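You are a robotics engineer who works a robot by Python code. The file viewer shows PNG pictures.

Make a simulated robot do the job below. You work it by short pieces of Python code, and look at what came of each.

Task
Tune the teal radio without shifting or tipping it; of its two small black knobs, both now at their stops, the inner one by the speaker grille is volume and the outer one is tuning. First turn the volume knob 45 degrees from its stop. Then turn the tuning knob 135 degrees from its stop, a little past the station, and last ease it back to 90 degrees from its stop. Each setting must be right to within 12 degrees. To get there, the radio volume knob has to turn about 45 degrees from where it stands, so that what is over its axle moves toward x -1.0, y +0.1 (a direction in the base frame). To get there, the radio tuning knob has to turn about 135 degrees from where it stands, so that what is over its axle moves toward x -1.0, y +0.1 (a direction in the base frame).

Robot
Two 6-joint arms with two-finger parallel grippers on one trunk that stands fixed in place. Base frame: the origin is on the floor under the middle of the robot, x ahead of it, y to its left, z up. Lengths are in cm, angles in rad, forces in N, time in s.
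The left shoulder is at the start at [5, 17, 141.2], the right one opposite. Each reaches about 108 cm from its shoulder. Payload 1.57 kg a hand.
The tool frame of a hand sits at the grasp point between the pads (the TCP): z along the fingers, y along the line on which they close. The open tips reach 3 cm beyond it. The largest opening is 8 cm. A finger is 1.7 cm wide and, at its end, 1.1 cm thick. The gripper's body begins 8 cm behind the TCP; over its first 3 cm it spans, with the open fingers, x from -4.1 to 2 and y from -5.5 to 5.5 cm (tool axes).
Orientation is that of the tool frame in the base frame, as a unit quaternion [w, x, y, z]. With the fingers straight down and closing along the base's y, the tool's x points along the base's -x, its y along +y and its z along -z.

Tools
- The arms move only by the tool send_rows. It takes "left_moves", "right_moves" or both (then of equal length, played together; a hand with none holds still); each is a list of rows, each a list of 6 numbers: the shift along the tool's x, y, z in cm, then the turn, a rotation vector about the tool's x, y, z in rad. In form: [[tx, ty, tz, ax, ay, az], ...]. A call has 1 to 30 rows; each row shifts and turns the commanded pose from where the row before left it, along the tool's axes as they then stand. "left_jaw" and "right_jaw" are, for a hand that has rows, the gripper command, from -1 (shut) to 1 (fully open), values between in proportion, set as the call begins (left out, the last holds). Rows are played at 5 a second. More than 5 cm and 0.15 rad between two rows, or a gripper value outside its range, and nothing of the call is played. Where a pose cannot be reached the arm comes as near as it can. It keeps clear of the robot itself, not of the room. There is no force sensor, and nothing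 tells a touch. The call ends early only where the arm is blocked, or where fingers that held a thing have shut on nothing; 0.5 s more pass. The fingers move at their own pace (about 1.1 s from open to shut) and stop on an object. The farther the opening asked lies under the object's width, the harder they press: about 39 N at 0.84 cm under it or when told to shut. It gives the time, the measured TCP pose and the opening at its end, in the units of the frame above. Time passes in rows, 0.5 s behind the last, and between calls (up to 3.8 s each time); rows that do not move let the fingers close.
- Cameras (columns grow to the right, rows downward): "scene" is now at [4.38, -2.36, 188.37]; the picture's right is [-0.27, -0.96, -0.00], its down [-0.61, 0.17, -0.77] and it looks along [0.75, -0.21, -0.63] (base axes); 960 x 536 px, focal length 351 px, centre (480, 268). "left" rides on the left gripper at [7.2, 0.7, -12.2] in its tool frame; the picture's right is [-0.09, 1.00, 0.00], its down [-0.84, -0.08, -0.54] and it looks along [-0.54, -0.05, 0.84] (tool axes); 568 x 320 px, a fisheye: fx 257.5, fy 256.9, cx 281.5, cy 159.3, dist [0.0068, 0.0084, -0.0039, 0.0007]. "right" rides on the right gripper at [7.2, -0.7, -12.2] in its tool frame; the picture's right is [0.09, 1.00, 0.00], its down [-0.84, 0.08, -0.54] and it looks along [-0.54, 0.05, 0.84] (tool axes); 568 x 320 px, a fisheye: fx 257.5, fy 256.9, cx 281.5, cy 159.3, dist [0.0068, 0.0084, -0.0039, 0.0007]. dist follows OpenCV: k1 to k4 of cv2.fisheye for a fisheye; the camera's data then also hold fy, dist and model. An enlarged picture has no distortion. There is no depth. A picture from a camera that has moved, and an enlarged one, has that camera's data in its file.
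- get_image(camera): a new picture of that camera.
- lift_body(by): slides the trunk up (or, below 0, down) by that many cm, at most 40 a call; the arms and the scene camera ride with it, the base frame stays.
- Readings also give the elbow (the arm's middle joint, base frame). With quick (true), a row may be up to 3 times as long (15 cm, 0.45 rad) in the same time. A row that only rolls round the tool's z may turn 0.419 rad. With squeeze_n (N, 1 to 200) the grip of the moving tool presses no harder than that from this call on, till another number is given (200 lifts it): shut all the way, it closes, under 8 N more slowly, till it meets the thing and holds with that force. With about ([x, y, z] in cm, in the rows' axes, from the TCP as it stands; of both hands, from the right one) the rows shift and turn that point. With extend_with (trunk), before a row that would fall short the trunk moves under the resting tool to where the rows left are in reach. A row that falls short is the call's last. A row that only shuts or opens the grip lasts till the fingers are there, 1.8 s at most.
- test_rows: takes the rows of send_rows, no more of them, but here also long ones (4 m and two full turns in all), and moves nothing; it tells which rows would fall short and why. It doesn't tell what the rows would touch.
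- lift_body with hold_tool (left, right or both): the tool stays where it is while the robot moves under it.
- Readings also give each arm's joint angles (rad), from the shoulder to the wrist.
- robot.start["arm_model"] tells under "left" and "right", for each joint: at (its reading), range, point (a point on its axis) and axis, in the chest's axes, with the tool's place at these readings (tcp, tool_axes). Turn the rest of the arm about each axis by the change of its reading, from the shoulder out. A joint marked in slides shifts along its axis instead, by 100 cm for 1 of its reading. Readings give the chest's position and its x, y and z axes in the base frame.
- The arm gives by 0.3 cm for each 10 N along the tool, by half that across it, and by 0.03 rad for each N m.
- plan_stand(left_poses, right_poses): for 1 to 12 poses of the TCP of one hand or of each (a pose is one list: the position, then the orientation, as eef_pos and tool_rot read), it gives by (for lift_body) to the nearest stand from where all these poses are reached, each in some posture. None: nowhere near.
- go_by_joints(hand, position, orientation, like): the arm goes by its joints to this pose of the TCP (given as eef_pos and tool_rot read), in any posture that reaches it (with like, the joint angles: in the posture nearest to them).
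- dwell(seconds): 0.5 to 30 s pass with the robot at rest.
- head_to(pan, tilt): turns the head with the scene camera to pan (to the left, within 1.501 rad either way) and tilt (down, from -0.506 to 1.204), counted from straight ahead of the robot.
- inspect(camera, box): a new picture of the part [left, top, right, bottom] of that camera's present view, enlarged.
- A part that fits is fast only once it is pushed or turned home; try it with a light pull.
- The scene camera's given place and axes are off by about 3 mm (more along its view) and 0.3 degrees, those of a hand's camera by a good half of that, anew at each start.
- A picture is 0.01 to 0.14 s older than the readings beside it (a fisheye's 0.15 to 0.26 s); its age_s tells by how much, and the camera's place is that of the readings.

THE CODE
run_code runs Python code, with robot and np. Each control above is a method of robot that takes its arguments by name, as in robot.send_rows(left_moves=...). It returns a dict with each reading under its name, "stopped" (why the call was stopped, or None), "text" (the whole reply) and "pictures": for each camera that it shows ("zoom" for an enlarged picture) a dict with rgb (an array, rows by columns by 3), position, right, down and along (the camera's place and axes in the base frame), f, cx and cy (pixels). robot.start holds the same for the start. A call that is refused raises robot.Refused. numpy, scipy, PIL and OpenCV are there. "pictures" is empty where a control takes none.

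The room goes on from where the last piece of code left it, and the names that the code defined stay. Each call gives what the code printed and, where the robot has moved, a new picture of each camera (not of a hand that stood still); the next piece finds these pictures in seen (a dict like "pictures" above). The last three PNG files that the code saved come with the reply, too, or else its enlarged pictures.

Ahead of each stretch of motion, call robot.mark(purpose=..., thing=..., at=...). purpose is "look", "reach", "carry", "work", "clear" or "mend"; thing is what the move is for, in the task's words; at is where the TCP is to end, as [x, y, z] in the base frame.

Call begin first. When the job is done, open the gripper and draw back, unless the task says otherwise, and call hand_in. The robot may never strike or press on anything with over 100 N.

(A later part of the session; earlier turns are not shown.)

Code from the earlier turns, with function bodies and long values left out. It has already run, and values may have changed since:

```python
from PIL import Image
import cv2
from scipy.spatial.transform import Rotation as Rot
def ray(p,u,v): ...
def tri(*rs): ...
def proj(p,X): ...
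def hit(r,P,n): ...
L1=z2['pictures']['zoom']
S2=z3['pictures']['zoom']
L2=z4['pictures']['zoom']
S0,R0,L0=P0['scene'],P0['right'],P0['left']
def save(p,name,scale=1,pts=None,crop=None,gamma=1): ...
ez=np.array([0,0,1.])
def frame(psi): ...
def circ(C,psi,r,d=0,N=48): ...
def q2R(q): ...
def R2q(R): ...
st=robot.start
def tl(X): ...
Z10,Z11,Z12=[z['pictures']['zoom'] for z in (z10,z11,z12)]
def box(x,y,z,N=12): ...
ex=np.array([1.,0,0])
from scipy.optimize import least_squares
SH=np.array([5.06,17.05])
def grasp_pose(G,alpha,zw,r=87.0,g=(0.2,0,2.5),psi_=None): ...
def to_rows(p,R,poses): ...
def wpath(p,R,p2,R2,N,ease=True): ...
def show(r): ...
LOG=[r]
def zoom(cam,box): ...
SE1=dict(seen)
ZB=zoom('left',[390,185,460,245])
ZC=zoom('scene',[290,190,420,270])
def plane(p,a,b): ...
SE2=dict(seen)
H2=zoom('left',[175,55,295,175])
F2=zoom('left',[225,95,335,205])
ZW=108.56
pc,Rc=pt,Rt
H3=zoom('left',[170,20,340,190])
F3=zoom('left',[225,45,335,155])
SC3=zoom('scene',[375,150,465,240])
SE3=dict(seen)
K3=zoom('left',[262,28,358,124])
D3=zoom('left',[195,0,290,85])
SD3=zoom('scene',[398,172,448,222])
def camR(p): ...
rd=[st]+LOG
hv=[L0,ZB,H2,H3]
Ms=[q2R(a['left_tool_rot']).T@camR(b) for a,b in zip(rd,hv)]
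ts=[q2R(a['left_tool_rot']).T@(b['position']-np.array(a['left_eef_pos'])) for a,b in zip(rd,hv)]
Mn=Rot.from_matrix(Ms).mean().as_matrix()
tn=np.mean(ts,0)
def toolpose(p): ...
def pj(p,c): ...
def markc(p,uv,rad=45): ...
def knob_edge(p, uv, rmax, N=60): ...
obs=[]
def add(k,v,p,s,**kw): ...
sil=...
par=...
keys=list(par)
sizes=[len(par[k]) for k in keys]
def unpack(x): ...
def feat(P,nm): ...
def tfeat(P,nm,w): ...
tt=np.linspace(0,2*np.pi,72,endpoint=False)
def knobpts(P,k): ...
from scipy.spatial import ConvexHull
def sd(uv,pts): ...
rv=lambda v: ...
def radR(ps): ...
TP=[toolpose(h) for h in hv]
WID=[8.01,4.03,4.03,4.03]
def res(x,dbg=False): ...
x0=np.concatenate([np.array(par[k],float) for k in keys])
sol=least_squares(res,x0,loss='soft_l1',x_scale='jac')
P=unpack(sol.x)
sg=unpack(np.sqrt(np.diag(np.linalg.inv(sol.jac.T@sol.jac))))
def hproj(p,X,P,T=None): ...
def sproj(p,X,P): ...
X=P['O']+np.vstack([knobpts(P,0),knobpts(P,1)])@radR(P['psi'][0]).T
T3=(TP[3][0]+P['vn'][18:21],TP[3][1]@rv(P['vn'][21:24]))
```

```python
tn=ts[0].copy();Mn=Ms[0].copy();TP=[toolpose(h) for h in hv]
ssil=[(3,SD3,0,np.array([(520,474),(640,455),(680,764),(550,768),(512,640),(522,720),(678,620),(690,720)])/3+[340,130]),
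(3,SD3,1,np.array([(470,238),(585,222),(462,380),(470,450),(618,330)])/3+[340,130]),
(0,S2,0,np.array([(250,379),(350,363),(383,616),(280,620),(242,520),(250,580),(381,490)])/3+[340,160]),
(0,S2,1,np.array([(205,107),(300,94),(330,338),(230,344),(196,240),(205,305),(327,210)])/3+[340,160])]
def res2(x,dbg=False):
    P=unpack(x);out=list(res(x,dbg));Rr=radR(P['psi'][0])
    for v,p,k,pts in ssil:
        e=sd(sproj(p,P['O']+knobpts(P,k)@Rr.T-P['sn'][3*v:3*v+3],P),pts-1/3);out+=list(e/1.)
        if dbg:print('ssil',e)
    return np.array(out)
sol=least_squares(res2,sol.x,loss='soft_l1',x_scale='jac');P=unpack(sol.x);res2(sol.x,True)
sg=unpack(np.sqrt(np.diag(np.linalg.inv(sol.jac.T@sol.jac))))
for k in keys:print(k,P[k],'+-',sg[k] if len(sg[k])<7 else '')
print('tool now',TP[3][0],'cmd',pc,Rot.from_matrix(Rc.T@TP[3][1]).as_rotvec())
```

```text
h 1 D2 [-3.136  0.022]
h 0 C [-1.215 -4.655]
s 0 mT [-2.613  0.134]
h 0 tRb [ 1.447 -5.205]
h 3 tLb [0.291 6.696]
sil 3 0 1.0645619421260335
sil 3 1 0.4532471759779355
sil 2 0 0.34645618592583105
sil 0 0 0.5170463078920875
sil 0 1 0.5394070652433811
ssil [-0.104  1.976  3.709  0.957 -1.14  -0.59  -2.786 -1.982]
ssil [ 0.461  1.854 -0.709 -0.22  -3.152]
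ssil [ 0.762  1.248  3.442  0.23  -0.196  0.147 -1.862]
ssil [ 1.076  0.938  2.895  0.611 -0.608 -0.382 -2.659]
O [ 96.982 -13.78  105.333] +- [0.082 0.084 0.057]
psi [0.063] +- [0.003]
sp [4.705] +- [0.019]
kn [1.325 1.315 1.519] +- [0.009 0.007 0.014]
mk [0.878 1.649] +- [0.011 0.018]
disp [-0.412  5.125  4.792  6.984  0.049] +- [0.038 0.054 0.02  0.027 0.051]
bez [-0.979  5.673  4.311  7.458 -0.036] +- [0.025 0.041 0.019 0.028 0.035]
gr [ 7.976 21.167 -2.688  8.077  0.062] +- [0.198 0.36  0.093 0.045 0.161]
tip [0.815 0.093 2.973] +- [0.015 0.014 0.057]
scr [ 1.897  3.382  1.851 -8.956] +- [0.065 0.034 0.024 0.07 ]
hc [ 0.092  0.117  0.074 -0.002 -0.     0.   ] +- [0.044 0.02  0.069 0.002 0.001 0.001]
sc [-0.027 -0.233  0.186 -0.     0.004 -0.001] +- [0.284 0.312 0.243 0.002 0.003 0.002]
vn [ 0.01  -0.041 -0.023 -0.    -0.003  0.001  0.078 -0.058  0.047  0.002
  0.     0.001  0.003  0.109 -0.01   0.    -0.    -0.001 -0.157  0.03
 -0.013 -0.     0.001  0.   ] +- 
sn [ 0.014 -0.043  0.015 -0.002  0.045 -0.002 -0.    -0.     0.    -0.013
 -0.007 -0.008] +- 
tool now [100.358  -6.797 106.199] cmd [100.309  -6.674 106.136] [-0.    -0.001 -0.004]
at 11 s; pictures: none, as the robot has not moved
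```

```python
psi=float(P['psi'][0]);n,eu=frame(psi);SP=float(P['sp'][0])
T3=(TP[3][0]+P['vn'][18:21],TP[3][1]@rv(P['vn'][21:24]))
OC=P['O']+(pc-T3[0])   # radio origin in the commanded frame
t_=np.linspace(0,2*np.pi,240,endpoint=False)
CY=np.vstack([np.stack([rr*np.cos(t_),0*t_+d,rr*np.sin(t_)],1) for d in np.linspace(0,1.47,99) for rr in [1.37-0.04*d]])
def contact(p,R,K):
    X=K+CY@radR(psi).T;c=(X-p)@R;m=(np.abs(c[:,0])<=.83)&(c[:,2]<=2.98);c=c[m];L=CY[m]
    i,j=c[:,1].argmax(),c[:,1].argmin();return c[i],c[j],L[i],L[j]
def tipdepth(p,R,K,w,th=1.1):
    c=np.array([[sx*.85,sy*(w/2+th),3.0] for sx in(-1,1) for sy in(-1,1)]);return ((p+c@R.T-K)@n).min()
def kpose(K,alpha,dG,g=(0.2,0,2.5),r=87.2):
    g=np.array(g,float)
    for it in range(3):
        p,R=grasp_pose(K+dG*n,alpha,ZW,r,g);a,b,_,_=contact(p,R,K);g[1]-=(a[1]+b[1])/2
    return grasp_pose(K+dG*n,alpha,ZW,r,g)
def report(K,als,dG,g,wopen=3.6):
    for al in als:
        p,R=kpose(K,al,dG(al) if callable(dG) else dG,g);a,b,la,lb=contact(p,R,K)
        print(al,'m %.1f th %.1f w %.2f'%(np.degrees(np.arcsin(R[:,1]@n)),np.degrees(np.arccos(-R[:,2]@n)),a[1]-b[1]),'tip %.2f (round %.2f) open %.2f'%(tipdepth(p,R,K,a[1]-b[1]),tipdepth(p,R,K,a[1]-b[1],.7),tipdepth(p,R,K,wopen)),a,b,la,lb)
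KV=OC+SP*eu
report(KV,(51,62,74,85,97),1.35,(0.2,0,2.5))
report(KV,(51,62,74,85,97),1.25,(0.4,0,2.5))
report(OC,(-35,-15,0,20,35,50,70,85,100),1.25,(0.1,0,2.5))
```

```text
51 m -11.8 th 29.0 w 2.81 tip 0.10 (round 0.18) open 0.02 [0.6   1.404 2.979] [ 0.267 -1.404  2.634] [-0.956  0.45  -0.956] [0.825 1.47  1.019]
62 m -6.3 th 29.1 w 2.73 tip 0.33 (round 0.37) open 0.28 [0.634 1.366 2.98 ] [ 0.201 -1.366  2.527] [-0.763  0.57  -1.11 ] [0.626 1.47  1.152]
74 m 0.1 th 29.2 w 2.68 tip 0.59 (round 0.59) open 0.59 [0.52  1.338 2.977] [ 0.49  -1.338  2.971] [-0.414  0.78  -1.273] [0.346 0.795 1.293]
85 m 5.9 th 29.1 w 2.73 tip 0.34 (round 0.39) open 0.30 [0.198 1.364 2.52 ] [ 0.594 -1.364  2.977] [-0.103  1.47  -1.307] [0.    0.6   1.346]
97 m 11.9 th 29.0 w 2.81 tip 0.09 (round 0.17) open 0.01 [0.259 1.405 2.642] [ 0.691 -1.405  2.98 ] [ 0.171  1.47  -1.3  ] [-0.384  0.405  1.298]
51 m -11.8 th 29.5 w 2.83 tip 0.08 (round 0.16) open 0.00 [0.805 1.417 2.978] [ 0.424 -1.417  2.546] [-0.959  0.345 -0.959] [0.825 1.47  1.019]
62 m -6.3 th 29.6 w 2.75 tip 0.32 (round 0.37) open 0.28 [0.757 1.374 2.974] [ 0.354 -1.374  2.44 ] [-0.705  0.51  -1.151] [0.626 1.47  1.152]
74 m 0.1 th 29.7 w 2.68 tip 0.59 (round 0.59) open 0.59 [0.726 1.342 2.978] [ 0.696 -1.342  2.973] [-0.415  0.675 -1.277] [0.347 0.69  1.297]
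85 m 5.9 th 29.6 w 2.74 tip 0.34 (round 0.38) open 0.29 [0.35  1.371 2.433] [ 0.8   -1.371  2.978] [-0.103  1.47  -1.307] [0.    0.495 1.35 ]
97 m 11.9 th 29.5 w 2.83 tip 0.08 (round 0.16) open -0.00 [0.415 1.417 2.555] [ 0.814 -1.417  2.97 ] [ 0.171  1.47  -1.3  ] [-0.317  0.345  1.319]
-35 m -17.0 th 17.1 w 2.88 tip -0.04 (round 0.07) open -0.15 [-0.038  1.44   2.98 ] [ 0.104 -1.44   2.673] [-1.175  0.33   0.678] [ 1.081  1.47  -0.743]
-15 m -16.8 th 17.2 w 2.88 tip -0.04 (round 0.07) open -0.15 [0.13  1.439 2.972] [ 0.111 -1.439  2.669] [-1.31   0.345  0.351] [ 1.267  1.47  -0.339]
0 m -15.5 th 17.3 w 2.86 tip -0.03 (round 0.08) open -0.13 [0.274 1.431 2.978] [ 0.119 -1.431  2.636] [-1.351  0.36   0.106] [1.311 1.47  0.   ]
20 m -12.0 th 17.5 w 2.82 tip 0.07 (round 0.15) open -0.01 [0.257 1.408 2.978] [ 0.102 -1.408  2.559] [-1.286  0.45  -0.418] [1.236 1.47  0.438]
35 m -8.4 th 17.6 w 2.77 tip 0.20 (round 0.26) open 0.14 [0.319 1.384 2.979] [ 0.082 -1.384  2.478] [-1.15   0.525 -0.705] [1.081 1.47  0.743]
50 m -4.1 th 17.7 w 2.71 tip 0.37 (round 0.40) open 0.34 [0.295 1.354 2.97 ] [ 0.052 -1.354  2.384] [-0.899  0.645 -0.999] [0.852 1.47  0.997]
70 m 2.0 th 17.7 w 2.68 tip 0.46 (round 0.48) open 0.45 [0.236 1.341 2.967] [ 0.3   -1.341  2.975] [-0.447  0.81  -1.261] [0.415 0.69  1.277]
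85 m 6.5 th 17.6 w 2.74 tip 0.28 (round 0.32) open 0.23 [0.069 1.37  2.435] [ 0.327 -1.37   2.98 ] [-0.103  1.47  -1.307] [0.035 0.57  1.347]
100 m 10.4 th 17.5 w 2.79 tip 0.13 (round 0.20) open 0.06 [0.094 1.397 2.523] [ 0.306 -1.397  2.977] [ 0.239  1.47  -1.289] [-0.315  0.48   1.313]
at 11 s; pictures: none, as the robot has not moved
```

```python
GV=(0.4,0,2.5)
def go(poses,**kw):
    global pc,Rc
    rows=to_rows(pc,Rc,poses)
    t=robot.test_rows(left_moves=rows)['text']
    assert 'every row' in t,t
    r=robot.send_rows(left_moves=rows,**kw);LOG.append(r);pc,Rc=poses[-1];p,R=show(r)
    print('cmd',pc,'rot err',Rot.from_matrix(Rc.T@R).as_rotvec());return r
pt,Rt=kpose(KV,51,1.3,GV);pt=pt+0.3*n
robot.mark(purpose="reach",thing="radio volume knob",at=[float(v) for v in pt])
r=go(wpath(pc,Rc,pt,Rt,7),left_jaw=-0.1)
K4=zoom('left',[230,60,340,170]);SD4=zoom('scene',[398,172,448,222])
print(toolpose(K4)[0])
```

```text
stopped None t 12.5 p [101.    -9.98 105.49] W [ 91.895   9.792 108.68 ] r 87.14 w 3.6 q [-0.082, 0.0, 0.234, 0.237, 1.405, -1.059, 0.773]
cmd [101.059  -9.991 105.328] rot err [0.001 0.002 0.001]
[101.132 -10.078 105.415]
at 13 s; pictures: scene, left, 090_zoom.png, 091_zoom.png
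```

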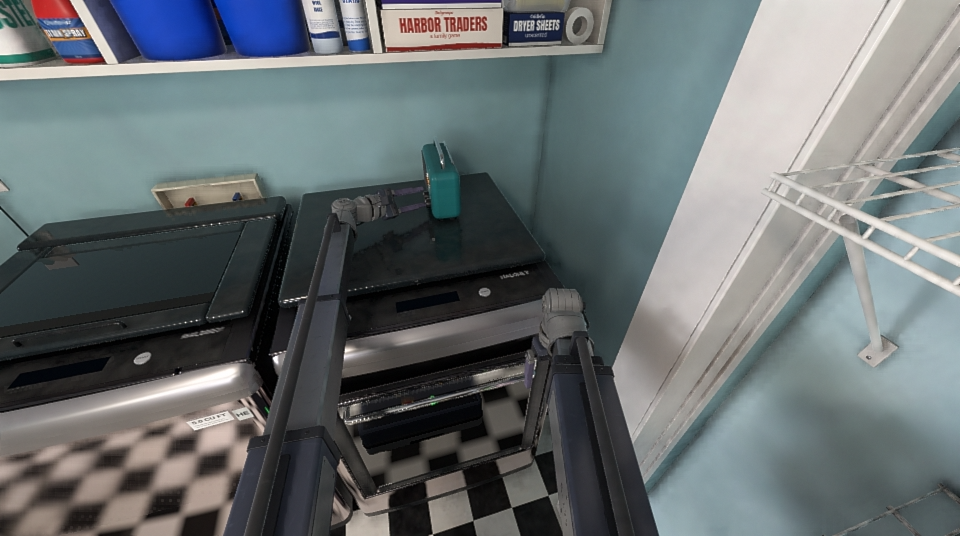

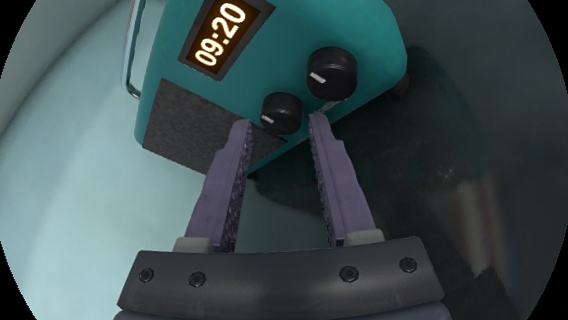

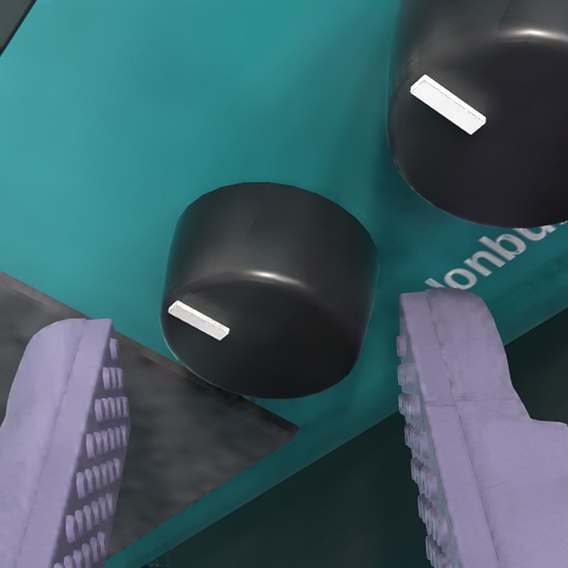

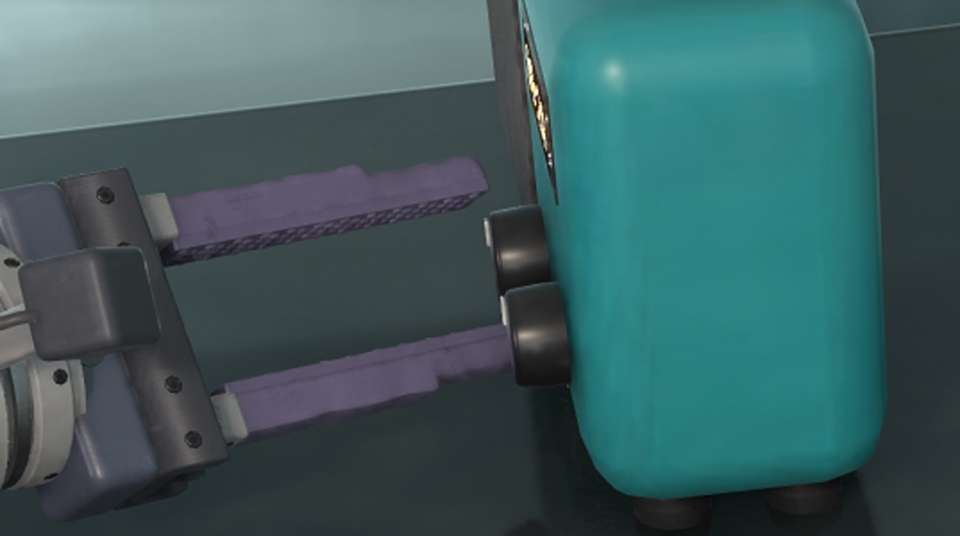

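```python
Mh=Mn@rv(P['hc'][3:]);th_=tn+P['hc'][:3];RRad=radR(psi);O=P['O'].copy()
def hcam(T): return T[0]+T[1]@th_,T[1]@Mh
def back(p,T,uv,d):
    o,M=hcam(T);uv=np.atleast_2d(uv);D=np.c_[(uv[:,0]-p['cx'])/p['f'],(uv[:,1]-p['cy'])/p['f'],np.ones(len(uv))]@M.T
    return (o+D*(((O+d*n-o)@n)/(D@n))[:,None]-O)@RRad
def ortho(p,T,c,half,res_=0.015):
    g=np.arange(-half,half+1)*res_;U,Z=np.meshgrid(-g,-g);L=np.stack([c[0]+U,c[1]+0*U,c[2]+Z],-1).reshape(-1,3)
    uv=hproj(p,O+L@RRad.T,P,T).reshape(len(g),len(g),2).astype(np.float32)
    return cv2.remap(p['rgb'],uv[...,0],uv[...,1],cv2.INTER_CUBIC)
REF=[]
for p_,T_,d,uvs in ((D3,T3,P['disp'][4],[(215,365),(243,308),(280,265),(295,205),(326,125),(120,371),(268,455),(451,111)]),(H3,T3,P['gr'][4],[(81,199),(420,377)])):
    for uv in uvs:
        c=back(p_,T_,uv,d)[0];REF.append((c,ortho(p_,T_,c,24)))
def inside(p,uv,m=25): return m<uv[0]<p['rgb'].shape[1]-m and m<uv[1]<p['rgb'].shape[0]-m
def locate(pics,scene_pts=(),w=None,dbg=True):
    T0=toolpose(pics[0]);T=(T0[0]+P['vn'][18:21],T0[1]);x=np.r_[P['vn'][18:21],0,0,0]
    for it in range(2):
        cor=[];sl=[]
        for p in pics:
            for c,tp in REF:
                if not inside(p,hproj(p,O+RRad@c,P,T)[0]):continue
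                s=cv2.matchTemplate(ortho(p,T,c,24+36),tp,cv2.TM_CCOEFF_NORMED);_,mx,_,(i,j)=cv2.minMaxLoc(s)
                if mx<0.88 or min(i,j)<1 or max(i,j)>71:continue
                di=.5*(s[j,i-1]-s[j,i+1])/(s[j,i-1]-2*s[j,i]+s[j,i+1]);dj=.5*(s[j-1,i]-s[j+1,i])/(s[j-1,i]-2*s[j,i]+s[j+1,i])
                c2=c-np.array([i+di-36,0,j+dj-36])*.015;cor.append((p,c,hproj(p,O+RRad@c2,P,T)[0]))
            for k in (0,1):
                uv=hproj(p,O+knobpts(P,k)@RRad.T,P,T);c=uv.mean(0)*0+(uv.max(0)+uv.min(0))/2
                if not inside(p,c,60):continue
                e=knob_edge(p,c,np.linalg.norm(uv-c,axis=1).max()*1.3)
                if len(e)<8:continue
                e=e[np.abs(sd(uv,e))<(25 if it==0 else 5)*p['f']/1300]
                if len(e)>5:sl.append((p,k,e))
        def f(x):
            T=(T0[0]+x[:3],T0[1]@rv(x[3:]));out=list(x/np.r_[[.5]*3,[.003]*3])
            for p,c,uv in cor:out+=list((hproj(p,O+RRad@c,P,T)[0]-uv)*1300/p['f']/1.5)
            for p,k,e in sl:out+=list(sd(hproj(p,O+knobpts(P,k)@RRad.T,P,T),e)*1300/p['f']/3)
            for p,nm,uv in scene_pts:out+=list((sproj(p,T[0]+T[1]@tfeat(P,nm,w),P)[0]-uv)/2)
            return np.array(out)
        s=least_squares(f,x,loss='soft_l1',x_scale='jac');x=s.x;T=(T0[0]+x[:3],T0[1]@rv(x[3:]))
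    if dbg:print('locate: feats',len(cor),'sil',[len(a[2]) for a in sl],'x',x,'med',np.median(np.abs(s.fun)).round(2))
    return T
def state(T,k,w):
    K=O+k*SP*eu;a,b,la,lb=contact(T[0],T[1],K)
    print('contacts',a,b,'d',la[1],lb[1],'centre err y %.3f'%((a[1]+b[1])/2),'tip',tipdepth(*T,K,w).round(2),'| actual-cmd (u,n,z)',RRad.T@((T[0]-O)-(pc-OC)))
def angle(p,T,k):
    c=np.array([k*SP,P['mk'][1],0]);im=ortho(p,T,c,100);g=np.arange(-100,101)*.015;U,Z=np.meshgrid(-g,-g)
    m=((im.min(2)>185)&(np.hypot(U,Z)<1.45)).astype(np.uint8);nl,lab,stt,cen=cv2.connectedComponentsWithStats(m)
    m=lab==1+np.argmax(stt[1:,4]);pts=np.c_[-U[m],Z[m]];mu=pts.mean(0);v=np.linalg.svd(pts-mu,full_matrices=False)[2][0];v*=np.sign(v@mu)
    print('knob',['tuning','volume'][k],'by centroid %.1f by direction %.1f r %.2f'%(np.degrees(np.arctan2(*mu)),np.degrees(np.arctan2(*v)),np.linalg.norm(mu)));return im
K4b=zoom('left',[245,35,365,155]);D4=zoom('left',[150,0,280,110])
T4=locate([K4b,D4]);state(T4,1,3.6)
print(sproj(SD4,T4[0]+np.array([tfeat(P,nm,3.6) for nm in('tL','s1','s3','s4')])@T4[1].T,P))
T4=locate([K4b,D4],[(SD4,'tL',(488,188)),(SD4,'s1',(105,195)),(SD4,'s3',(173,384)),(SD4,'s4',(193,440))],3.6);state(T4,1,3.6)
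Image.fromarray(np.hstack([angle(K4b,T4,1),angle(K4b,T4,0)])).save('a.png')
```

```text
locate: feats 10 sil [49, 49] x [-0.046 -0.028 -0.025  0.002  0.     0.002] med 0.25
contacts [0.809 1.513 2.979] [ 0.655 -1.25   2.78 ] d 0.6599999999999999 1.47 centre err y 0.132 tip 0.34 | actual-cmd (u,n,z) [ 0.137 -0.013  0.012]
[[491.138 187.181]
 [106.515 192.568]
 [174.364 382.482]
 [194.144 437.85 ]]
locate: feats 10 sil [49, 49] x [-0.05  -0.023 -0.028  0.003  0.001  0.001] med 0.29
contacts [0.801 1.508 2.971] [ 0.654 -1.252  2.786] d 0.6749999999999999 1.47 centre err y 0.128 tip 0.34 | actual-cmd (u,n,z) [ 0.133 -0.009  0.009]
knob volume by centroid -0.9 by direction 1.3 r 0.88
knob tuning by centroid -1.0 by direction 0.4 r 0.86
at 13 s; pictures: a.png
```

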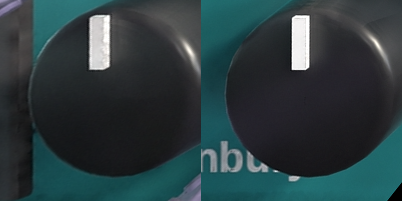

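```python
OC=OC-RRad@np.array([0.135,-0.01,0.01]);KV=OC+SP*eu
pt,Rt=kpose(KV,51,1.28,GV)
robot.mark(purpose="reach",thing="radio volume knob",at=[float(v) for v in pt])
r=go(wpath(pc,Rc,pt,Rt,2))
def look(k,w,scene=True):
    T=toolpose(robot.get_image(camera='left')['pictures']['left']);T=(T[0]+P['vn'][18:21],T[1])
    full=dict(L0);o,M=hcam(T);full.update(position=o,right=M[:,0],down=M[:,1],along=M[:,2])
    pics=[]
    for c,hf in (([k*SP,.8,0],48),([(1-k)*SP,.8,0],48),([3.2,0,6],62),([8,0,-2.7],45)):
        u,v=proj(full,O+RRad@np.array(c,float))[0];u=np.clip(u,hf,568-hf);v=np.clip(v,hf,320-hf);pics.append(zoom('left',[u-hf,v-hf,u+hf,v+hf]))
    T=locate(pics);state(T,k,w)
    a=[angle(pics[1-k],T,1),angle(pics[k],T,0)]
    Image.fromarray(np.hstack([pics[0]['rgb'],cv2.resize(np.vstack(a),(284,568))])).save('a.png')
    s=zoom('scene',[398,172,448,222]);Image.fromarray(s['rgb']).save('b.png')
    return T,pics,s
T5,pics5,SD5=look(1,3.6)
```

```text
stopped None t 13.4 p [100.89 -10.4  105.3 ] W [ 91.94    9.431 108.556] r 87.21 w 3.6 q [-0.086, 0.0, 0.234, 0.237, 1.401, -1.066, 0.773]
cmd [100.922 -10.286 105.322] rot err [-0.002  0.001  0.001]
locate: feats 11 sil [50, 49, 37] x [ 0.197 -0.076 -0.121  0.001 -0.001  0.001] med 0.29
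contacts [0.794 1.423 2.968] [ 0.537 -1.41   2.469] d 0.36 1.47 centre err y 0.006 tip 0.02 | actual-cmd (u,n,z) [ 0.112 -0.037 -0.077]
knob volume by centroid -0.0 by direction 4.0 r 0.84
knob tuning by centroid -1.0 by direction 0.5 r 0.88
at 13 s; pictures: scene, left, a.png, b.png
```

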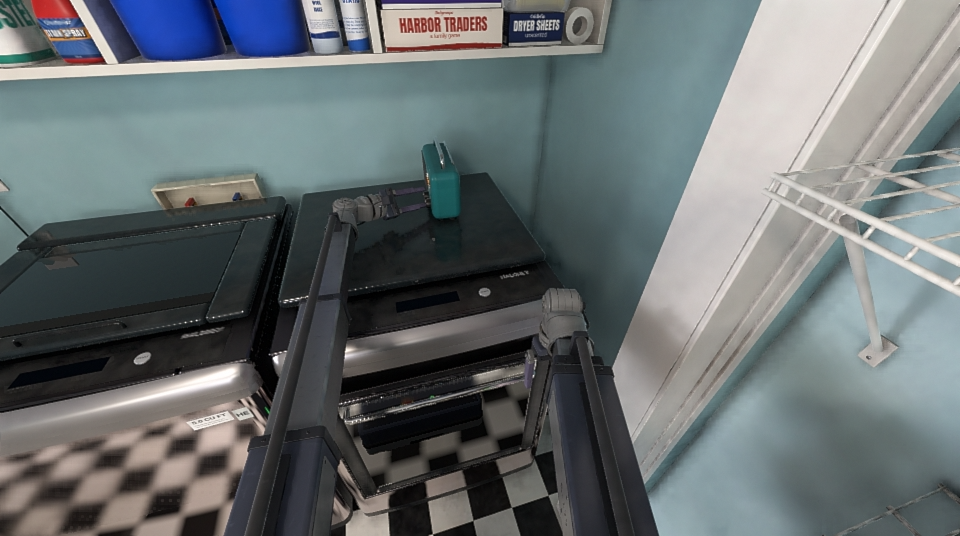

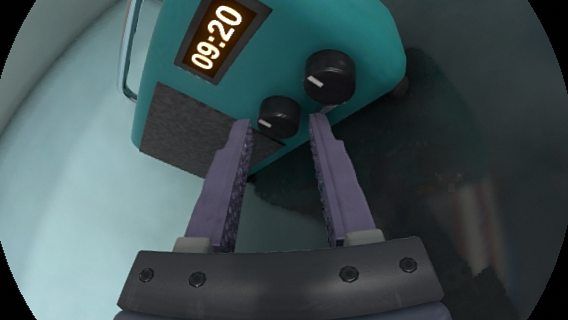

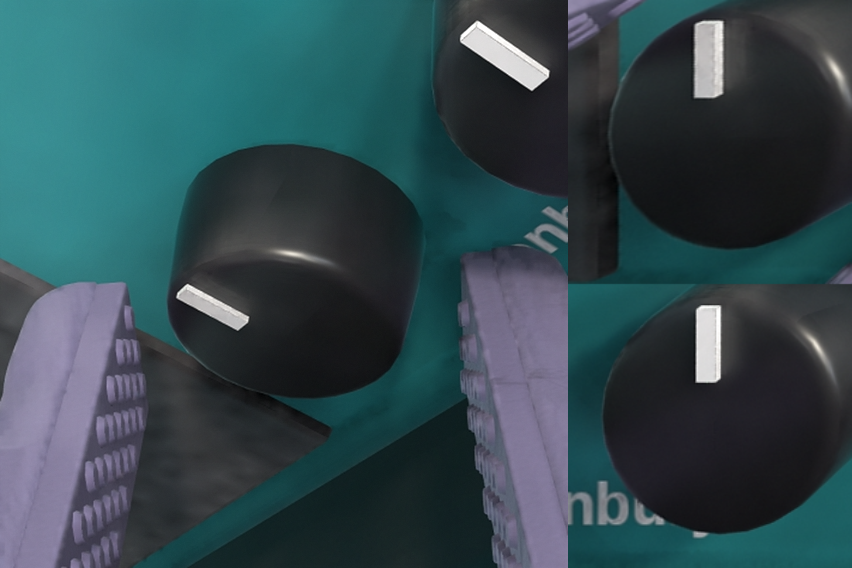

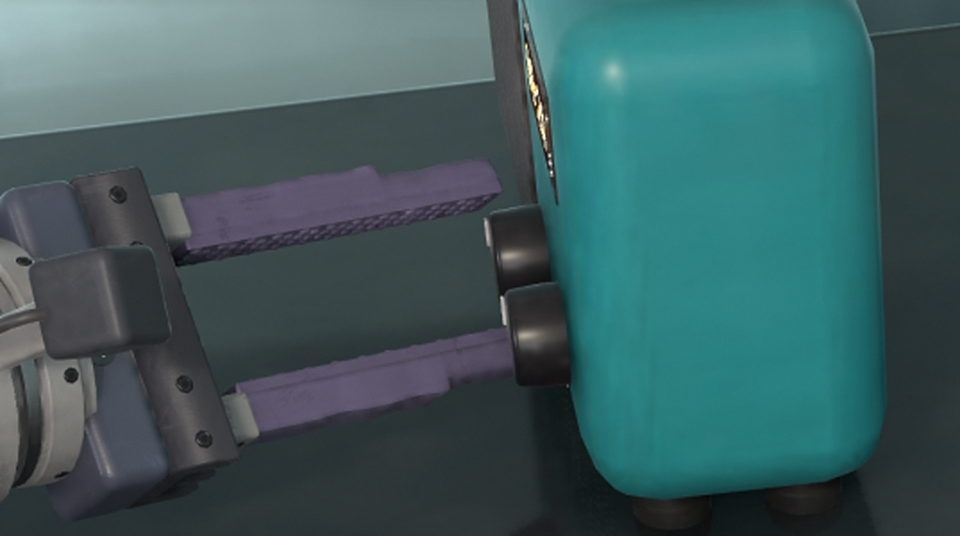

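```python
robot.mark(purpose="reach",thing="radio volume knob",at=[float(v) for v in pc])
r=robot.send_rows(left_moves=[[0,0,0,0,0,0]],left_jaw=-1,squeeze_n=7);show(r)
def radio_shift(s):
    g=lambda p:cv2.cvtColor(p['rgb'],cv2.COLOR_RGB2GRAY)
    out=[]
    for x0,y0,x1,y1 in ((790,400,900,510),(580,30,680,130),(810,10,900,100)):
        m=cv2.matchTemplate(g(s)[max(0,y0-25):y1+25,x0-25:x1+25],g(SD3)[y0:y1,x0:x1],cv2.TM_CCOEFF_NORMED);_,mx,_,(i,j)=cv2.minMaxLoc(m)
        out.append((i-25,j-(y0-max(0,y0-25)),round(mx,2)))
    print('radio shift px (37 px/cm)',out)
T6,pics6,SD6=look(1,r['left_width']);radio_shift(SD6)
```

```text
stopped None t 15.0 p [100.86 -10.43 105.31] W [ 91.894   9.398 108.542] r 87.17 w 2.83 q [-0.086, 0.0, 0.234, 0.237, 1.403, -1.066, 0.773]
locate: feats 10 sil [49, 52, 36] x [ 0.187 -0.076 -0.104  0.003 -0.001  0.001] med 0.31
contacts [0.828 1.424 2.966] [ 0.488 -1.419  2.465] d 0.315 1.47 centre err y 0.003 tip 0.06 | actual-cmd (u,n,z) [ 0.078 -0.066 -0.059]
knob volume by centroid 4.6 by direction -3.0 r 0.91
knob tuning by centroid -1.2 by direction 0.8 r 0.88
radio shift px (37 px/cm) [(0, 0, 1.0), (0, 0, 0.99), (0, 0, 0.99)]
at 15 s; pictures: scene, left, a.png, b.png
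```

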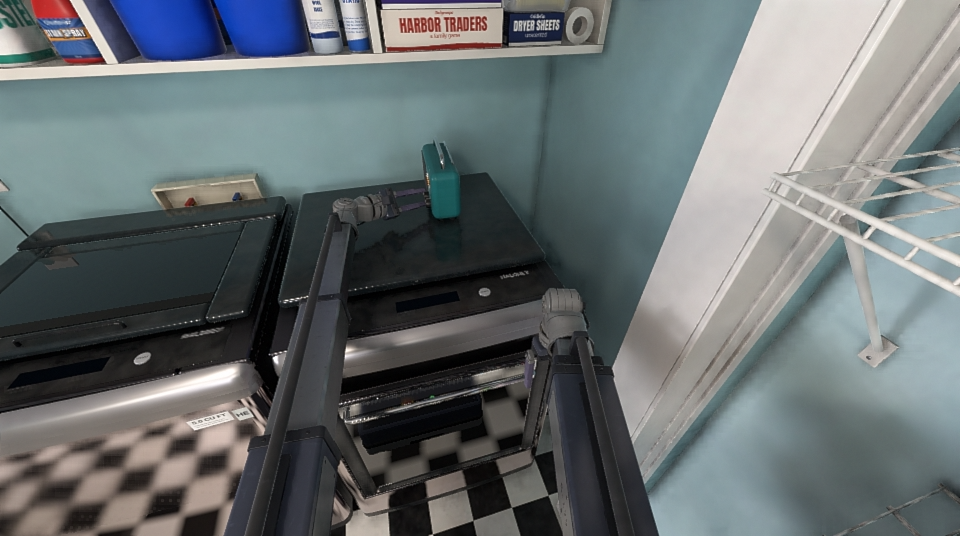

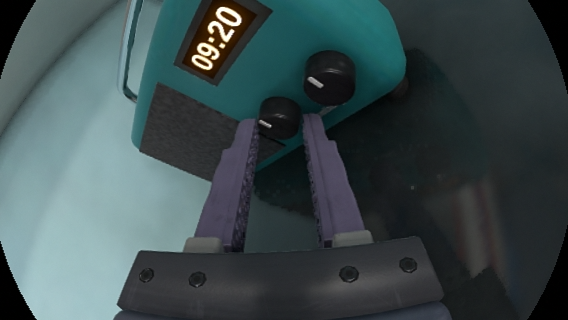

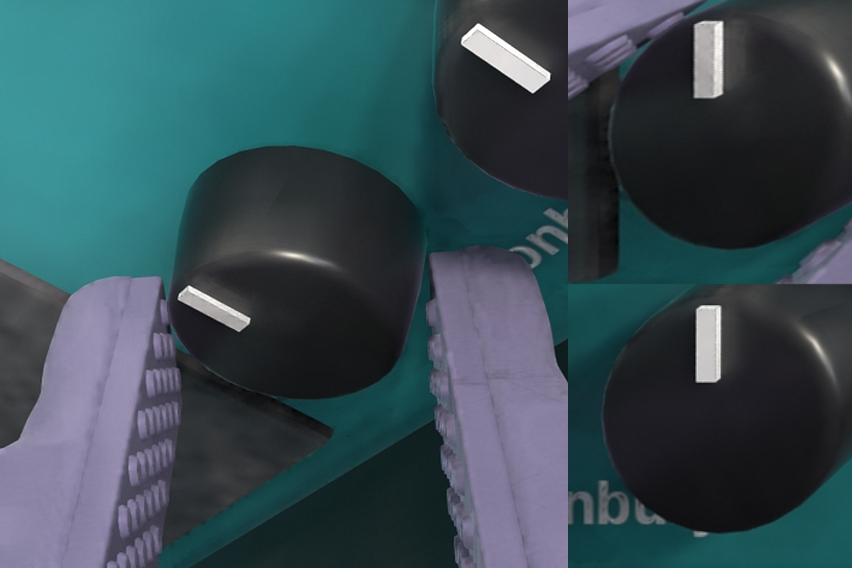

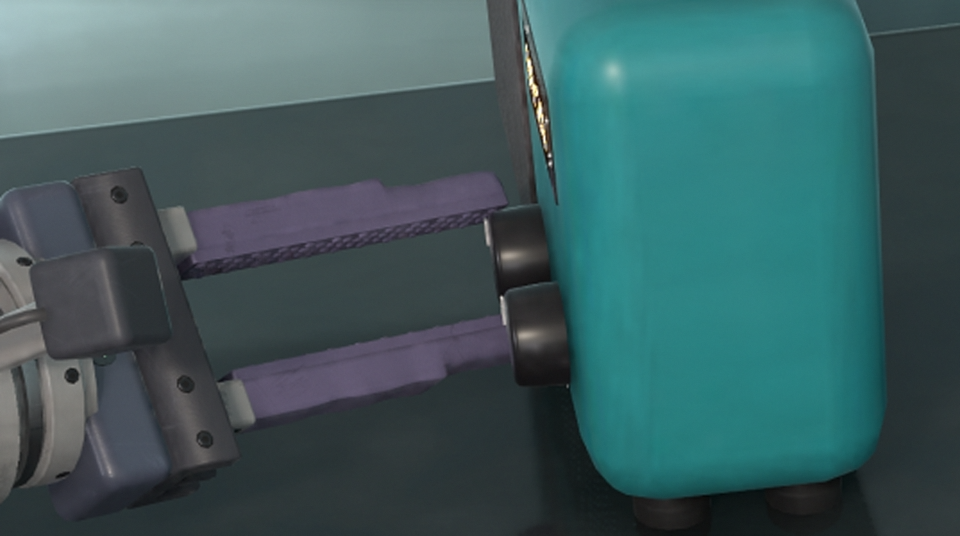

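```python
def angle(p,T,k):
    c=np.array([k*SP,P['mk'][1],0]);im=ortho(p,T,c,100);g=np.arange(-100,101)*.015;U,Z=np.meshgrid(-g,-g);f=im.astype(int)
    m=((f.min(2)>150)&(np.abs(f[...,2]-f[...,1])<18)&(np.hypot(U,Z)<1.36)).astype(np.uint8);nl,lab,stt,cen=cv2.connectedComponentsWithStats(m)
    if nl<2: print('no mark');return im
    m=lab==1+np.argmax(stt[1:,4]);pts=np.c_[-U[m],Z[m]];mu=pts.mean(0);v=np.linalg.svd(pts-mu,full_matrices=False)[2][0];v*=np.sign(v@mu)
    print('knob',['tuning','volume'][k],'by centroid %.1f by direction %.1f r %.2f'%(np.degrees(np.arctan2(*mu)),np.degrees(np.arctan2(*v)),np.linalg.norm(mu)));return im
corr=-RRad@np.array([0.08,-0.05,-0.06])
als=np.linspace(51,74,7)[1:]
poses=[kpose(KV+corr*(a-51)/23,a,1.28,GV) for a in als]
robot.mark(purpose="work",thing="radio volume knob",at=[float(v) for v in poses[-1][0]])
r=go(poses);OC=OC+corr;KV=OC+SP*eu
T7,pics7,SD7=look(1,r['left_width']);radio_shift(SD7)
```

```text
stopped None t 16.8 p [100.91 -10.27 105.66] W [ 91.923   9.587 108.648] r 87.18 w 2.67 q [-0.084, 0.0, 0.234, 0.237, 1.417, -1.066, 0.319]
cmd [100.978 -10.204 105.577] rot err [-0.001  0.002 -0.   ]
locate: feats 8 sil [40, 53, 34] x [ 0.108  0.041 -0.145  0.002  0.    -0.001] med 0.22
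contacts [0.736 1.339 2.979] [ 0.705 -1.341  2.972] d 0.72 0.735 centre err y -0.001 tip 0.64 | actual-cmd (u,n,z) [ 0.018  0.02  -0.006]
knob volume by centroid 17.2 by direction 18.8 r 0.87
knob tuning by centroid -0.5 by direction 0.3 r 0.87
radio shift px (37 px/cm) [(-1, 0, 1.0), (0, 0, 0.99), (0, 0, 0.99)]
at 17 s; pictures: scene, left, a.png, b.png
```

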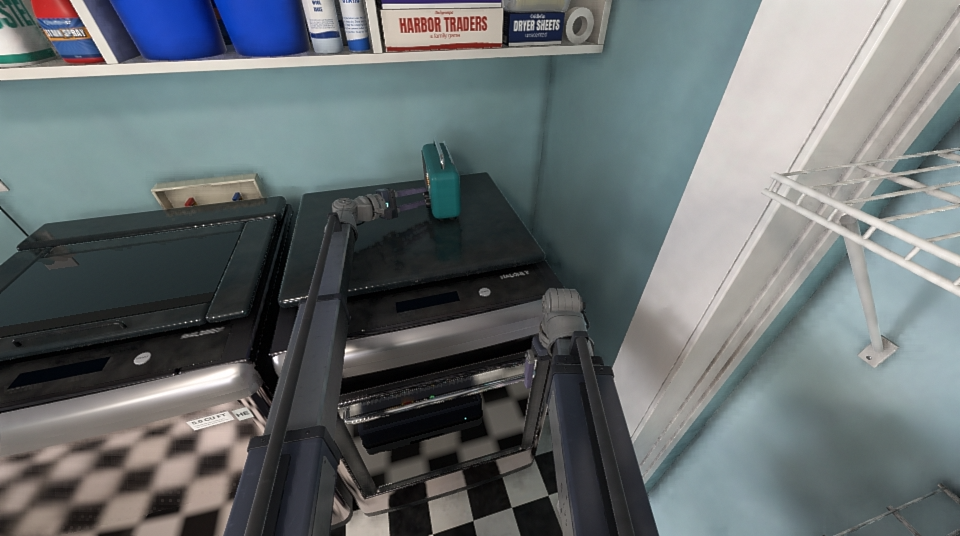

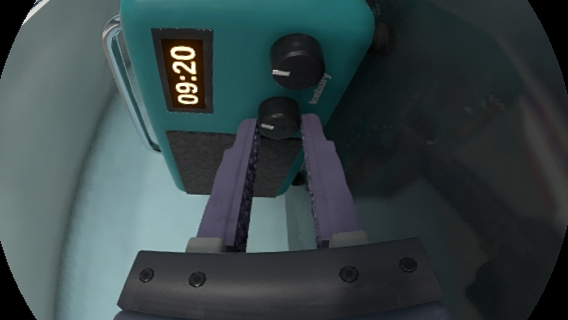

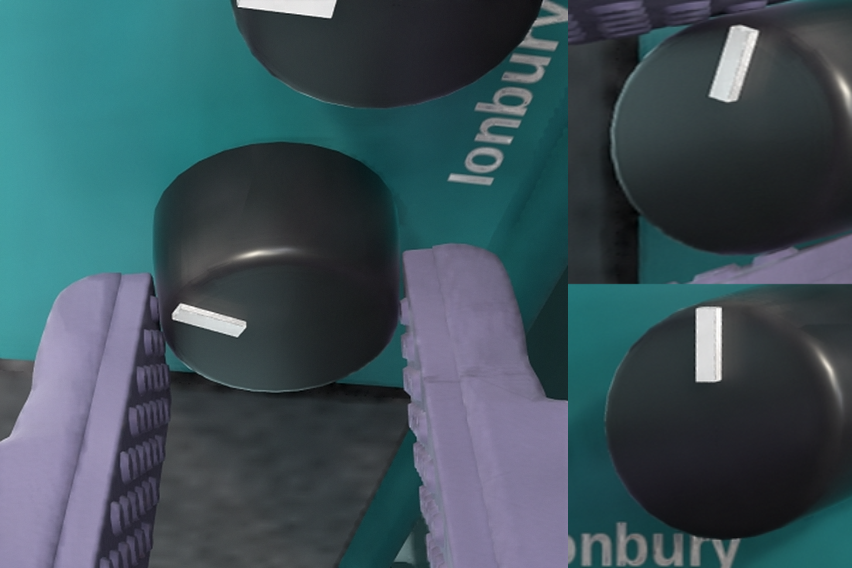

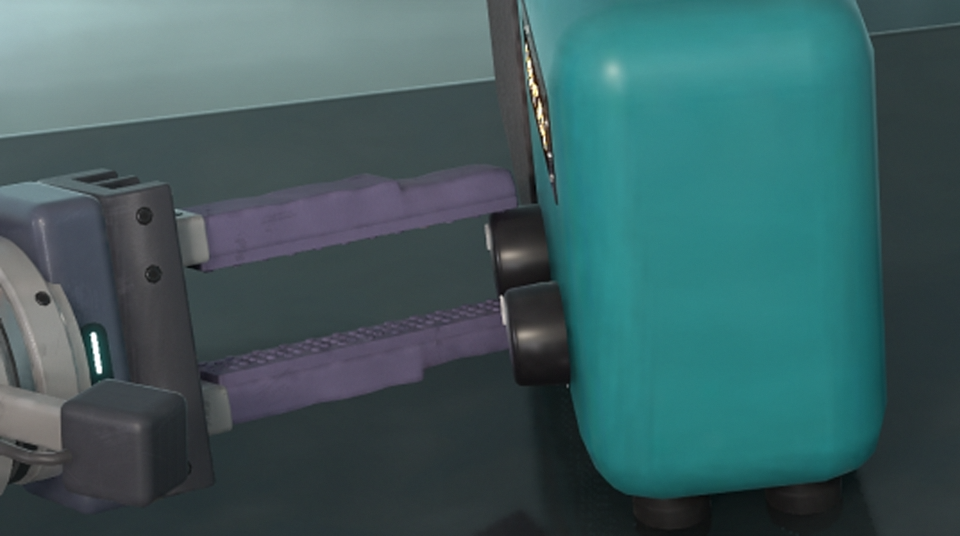

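```python
als=np.linspace(74,99,8)[1:]
poses=[kpose(KV,a,1.28,GV) for a in als]
robot.mark(purpose="work",thing="radio volume knob",at=[float(v) for v in poses[-1][0]])
r=go(poses,squeeze_n=12,left_jaw=-1)
T8,pics8,SD8=look(1,r['left_width']);radio_shift(SD8)
```

```text
stopped None t 18.9 p [101.03 -10.14 105.98] W [ 92.031   9.77  108.547] r 87.27 w 2.69 q [-0.084, 0.0, 0.234, 0.237, 1.438, -1.066, -0.171]
cmd [100.973 -10.242 105.831] rot err [ 0.008  0.    -0.005]
locate: feats 8 sil [46, 49] x [-0.107  0.026 -0.301  0.014 -0.001 -0.008] med 0.27
contacts [0.524 1.384 2.739] [ 0.808 -1.384  2.979] d 1.47 0.6 centre err y -0.000 tip 0.36 | actual-cmd (u,n,z) [ 0.008  0.217 -0.053]
knob volume by centroid 41.8 by direction 46.8 r 0.89
knob tuning by centroid -1.2 by direction 0.9 r 0.87
radio shift px (37 px/cm) [(2, -1, 1.0), (9, -4, 0.99), (9, -1, 0.99)]
at 19 s; pictures: scene, left, a.png, b.png
```

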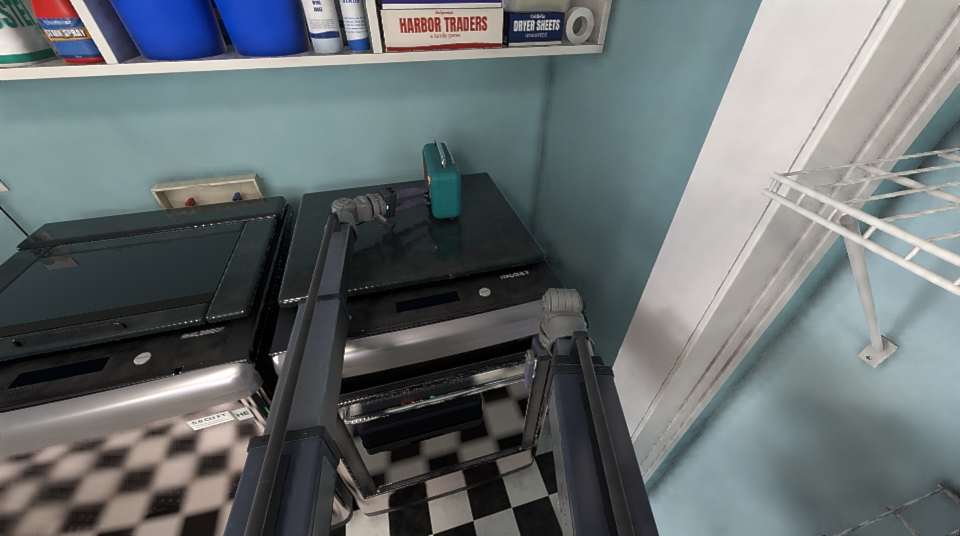

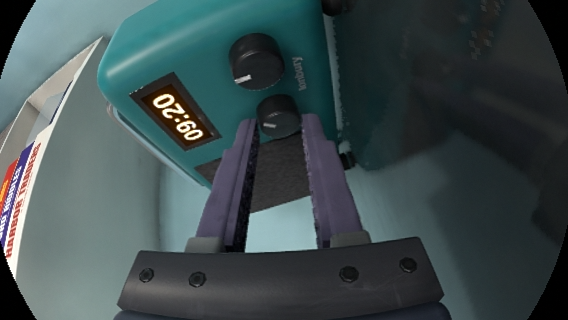

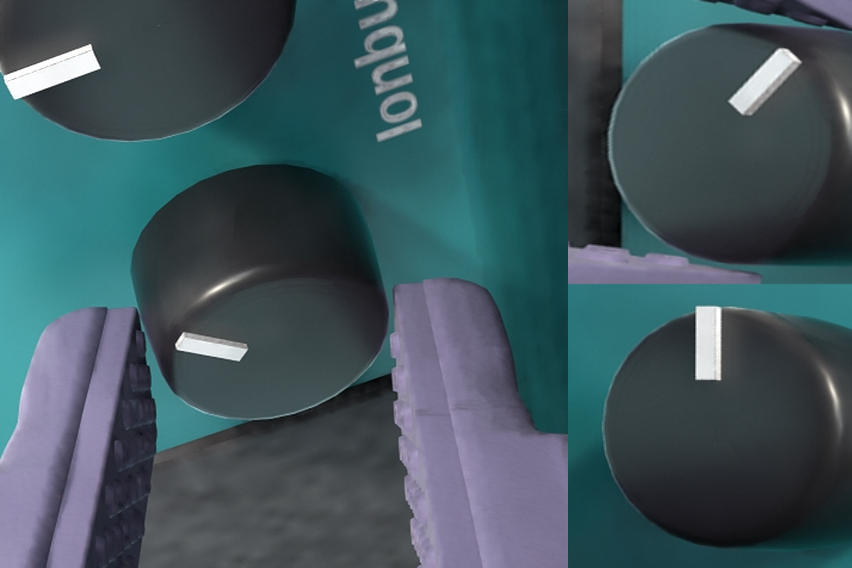

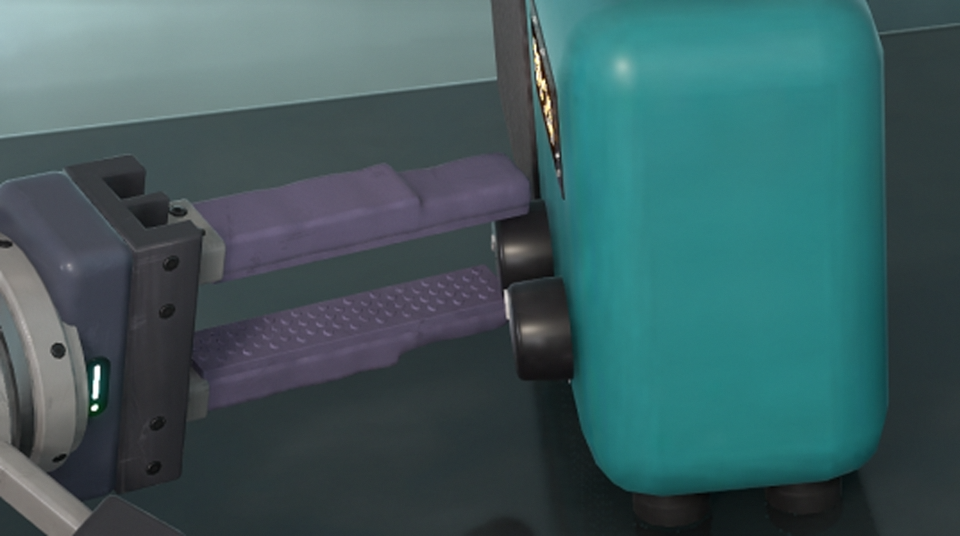

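```python
robot.mark(purpose="clear",thing="radio volume knob",at=[float(v) for v in pc])
r=robot.send_rows(left_moves=[[0,0,0,0,0,0]],left_jaw=-0.12);show(r)
T9,pics9,SD9=look(1,r['left_width']);radio_shift(SD9)
def clear(p,R,K,w):
    c=(K+CY[::7]@RRad.T-p)@R
    dx=np.maximum(np.abs(c[:,0])-.85,0);dz=np.maximum(c[:,2]-3,0);ay=np.abs(c[:,1]);dy=np.maximum(np.maximum(w/2-ay,ay-w/2-1.1),0)
    return np.sqrt(dx**2+dy**2+dz**2).min()
GT=(0.2,0,2.5);DT=1.27
pt,Rt=kpose(OC,20,DT,GT);pt=pt+0.3*n
base=wpath(pc,Rc,pt,Rt,200,False);base=[(pc,Rc)]+base
fr=[0,0.01,.05,.13,.22,.31,.405,.5,.595,.69,.78,.87,.95,.99,1,1,1];out=[.5,1.2,1.8,2.2,2.4,2.5,2.5,2.5,2.5,2.4,2.3,2.05,1.65,1.1,.55,.18,0]
path=[(base[int(round(f*200))][0]+o*n*1-0.03*o*ex,base[int(round(f*200))][1]) for f,o in zip(fr,out)]
for p_,R_ in path:print(round(clear(p_,R_,KV,3.5),2),round(clear(p_,R_,OC,3.5),2),round(tipdepth(p_,R_,OC,3.5),2),np.linalg.norm((p_-22*R_[:,2])[:2]-SH).round(2))
rows=to_rows(pc,Rc,path);print(np.linalg.norm(np.array(rows)[:,3:],axis=1).max(),robot.test_rows(left_moves=rows)['text'])
report(OC,(20,35,50,65,80,95),DT,GT,3.5)
```

```text
stopped None t 19.6 p [100.95 -10.26 105.9 ] W [ 91.931   9.624 108.604] r 87.19 w 3.5 q [-0.084, 0.0, 0.234, 0.237, 1.431, -1.066, -0.171]
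locate: feats 8 sil [45, 47] x [-0.001 -0.013 -0.003  0.001 -0.     0.001] med 0.2
contacts [0.451 1.509 2.63 ] [ 0.773 -1.313  2.973] d 1.47 0.42 centre err y 0.098 tip 0.03 | actual-cmd (u,n,z) [-0.028  0.021  0.089]
knob volume by centroid 43.0 by direction 46.0 r 0.87
knob tuning by centroid -1.0 by direction 0.5 r 0.87
radio shift px (37 px/cm) [(-1, 0, 1.0), (-2, 0, 0.99), (-2, 0, 1.0)]
0.34 2.7 0.51 87.18
0.35 2.93 1.22 87.15
0.71 3.06 1.9 87.13
1.17 3.04 2.44 87.12
1.46 2.93 2.8 87.12
1.67 2.81 3.05 87.12
1.8 2.46 3.2 87.12
1.95 2.11 3.15 87.13
2.12 1.83 3.05 87.13
2.2 1.57 2.86 87.14
2.27 1.4 2.7 87.15
2.18 1.15 2.41 87.16
1.94 0.82 2.0 87.17
1.5 0.47 1.46 87.18
1.03 0.38 0.91 87.19
0.72 0.36 0.54 87.2
0.58 0.34 0.37 87.2
0.13768352748271773 every row is in reach
20 m -11.6 th 17.1 w 2.80 tip 0.13 (round 0.22) open 0.07 [0.392 1.402 2.973] [ 0.204 -1.402  2.568] [-1.295  0.48  -0.384] [1.236 1.47  0.438]
35 m -8.0 th 17.3 w 2.76 tip 0.27 (round 0.32) open 0.22 [0.417 1.379 2.98 ] [ 0.185 -1.379  2.489] [-1.149  0.555 -0.704] [1.081 1.47  0.743]
50 m -3.9 th 17.4 w 2.70 tip 0.44 (round 0.46) open 0.41 [0.358 1.351 2.978] [ 0.157 -1.351  2.397] [-0.872  0.675 -1.021] [0.852 1.47  0.997]
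65 m 0.6 th 17.4 w 2.68 tip 0.57 (round 0.58) open 0.57 [0.361 1.339 2.977] [ 0.374 -1.339  2.977] [-0.576  0.78  -1.208] [0.545 0.75  1.224]
80 m 5.0 th 17.3 w 2.72 tip 0.39 (round 0.43) open 0.36 [0.186 1.358 2.415] [ 0.367 -1.358  2.978] [-0.239  1.47  -1.289] [0.21  0.645 1.328]
95 m 9.0 th 17.2 w 2.77 tip 0.23 (round 0.29) open 0.17 [0.213 1.385 2.504] [ 0.387 -1.385  2.979] [ 0.103  1.47  -1.307] [-0.176  0.54   1.337]
at 20 s; pictures: scene, left, a.png, b.png
```

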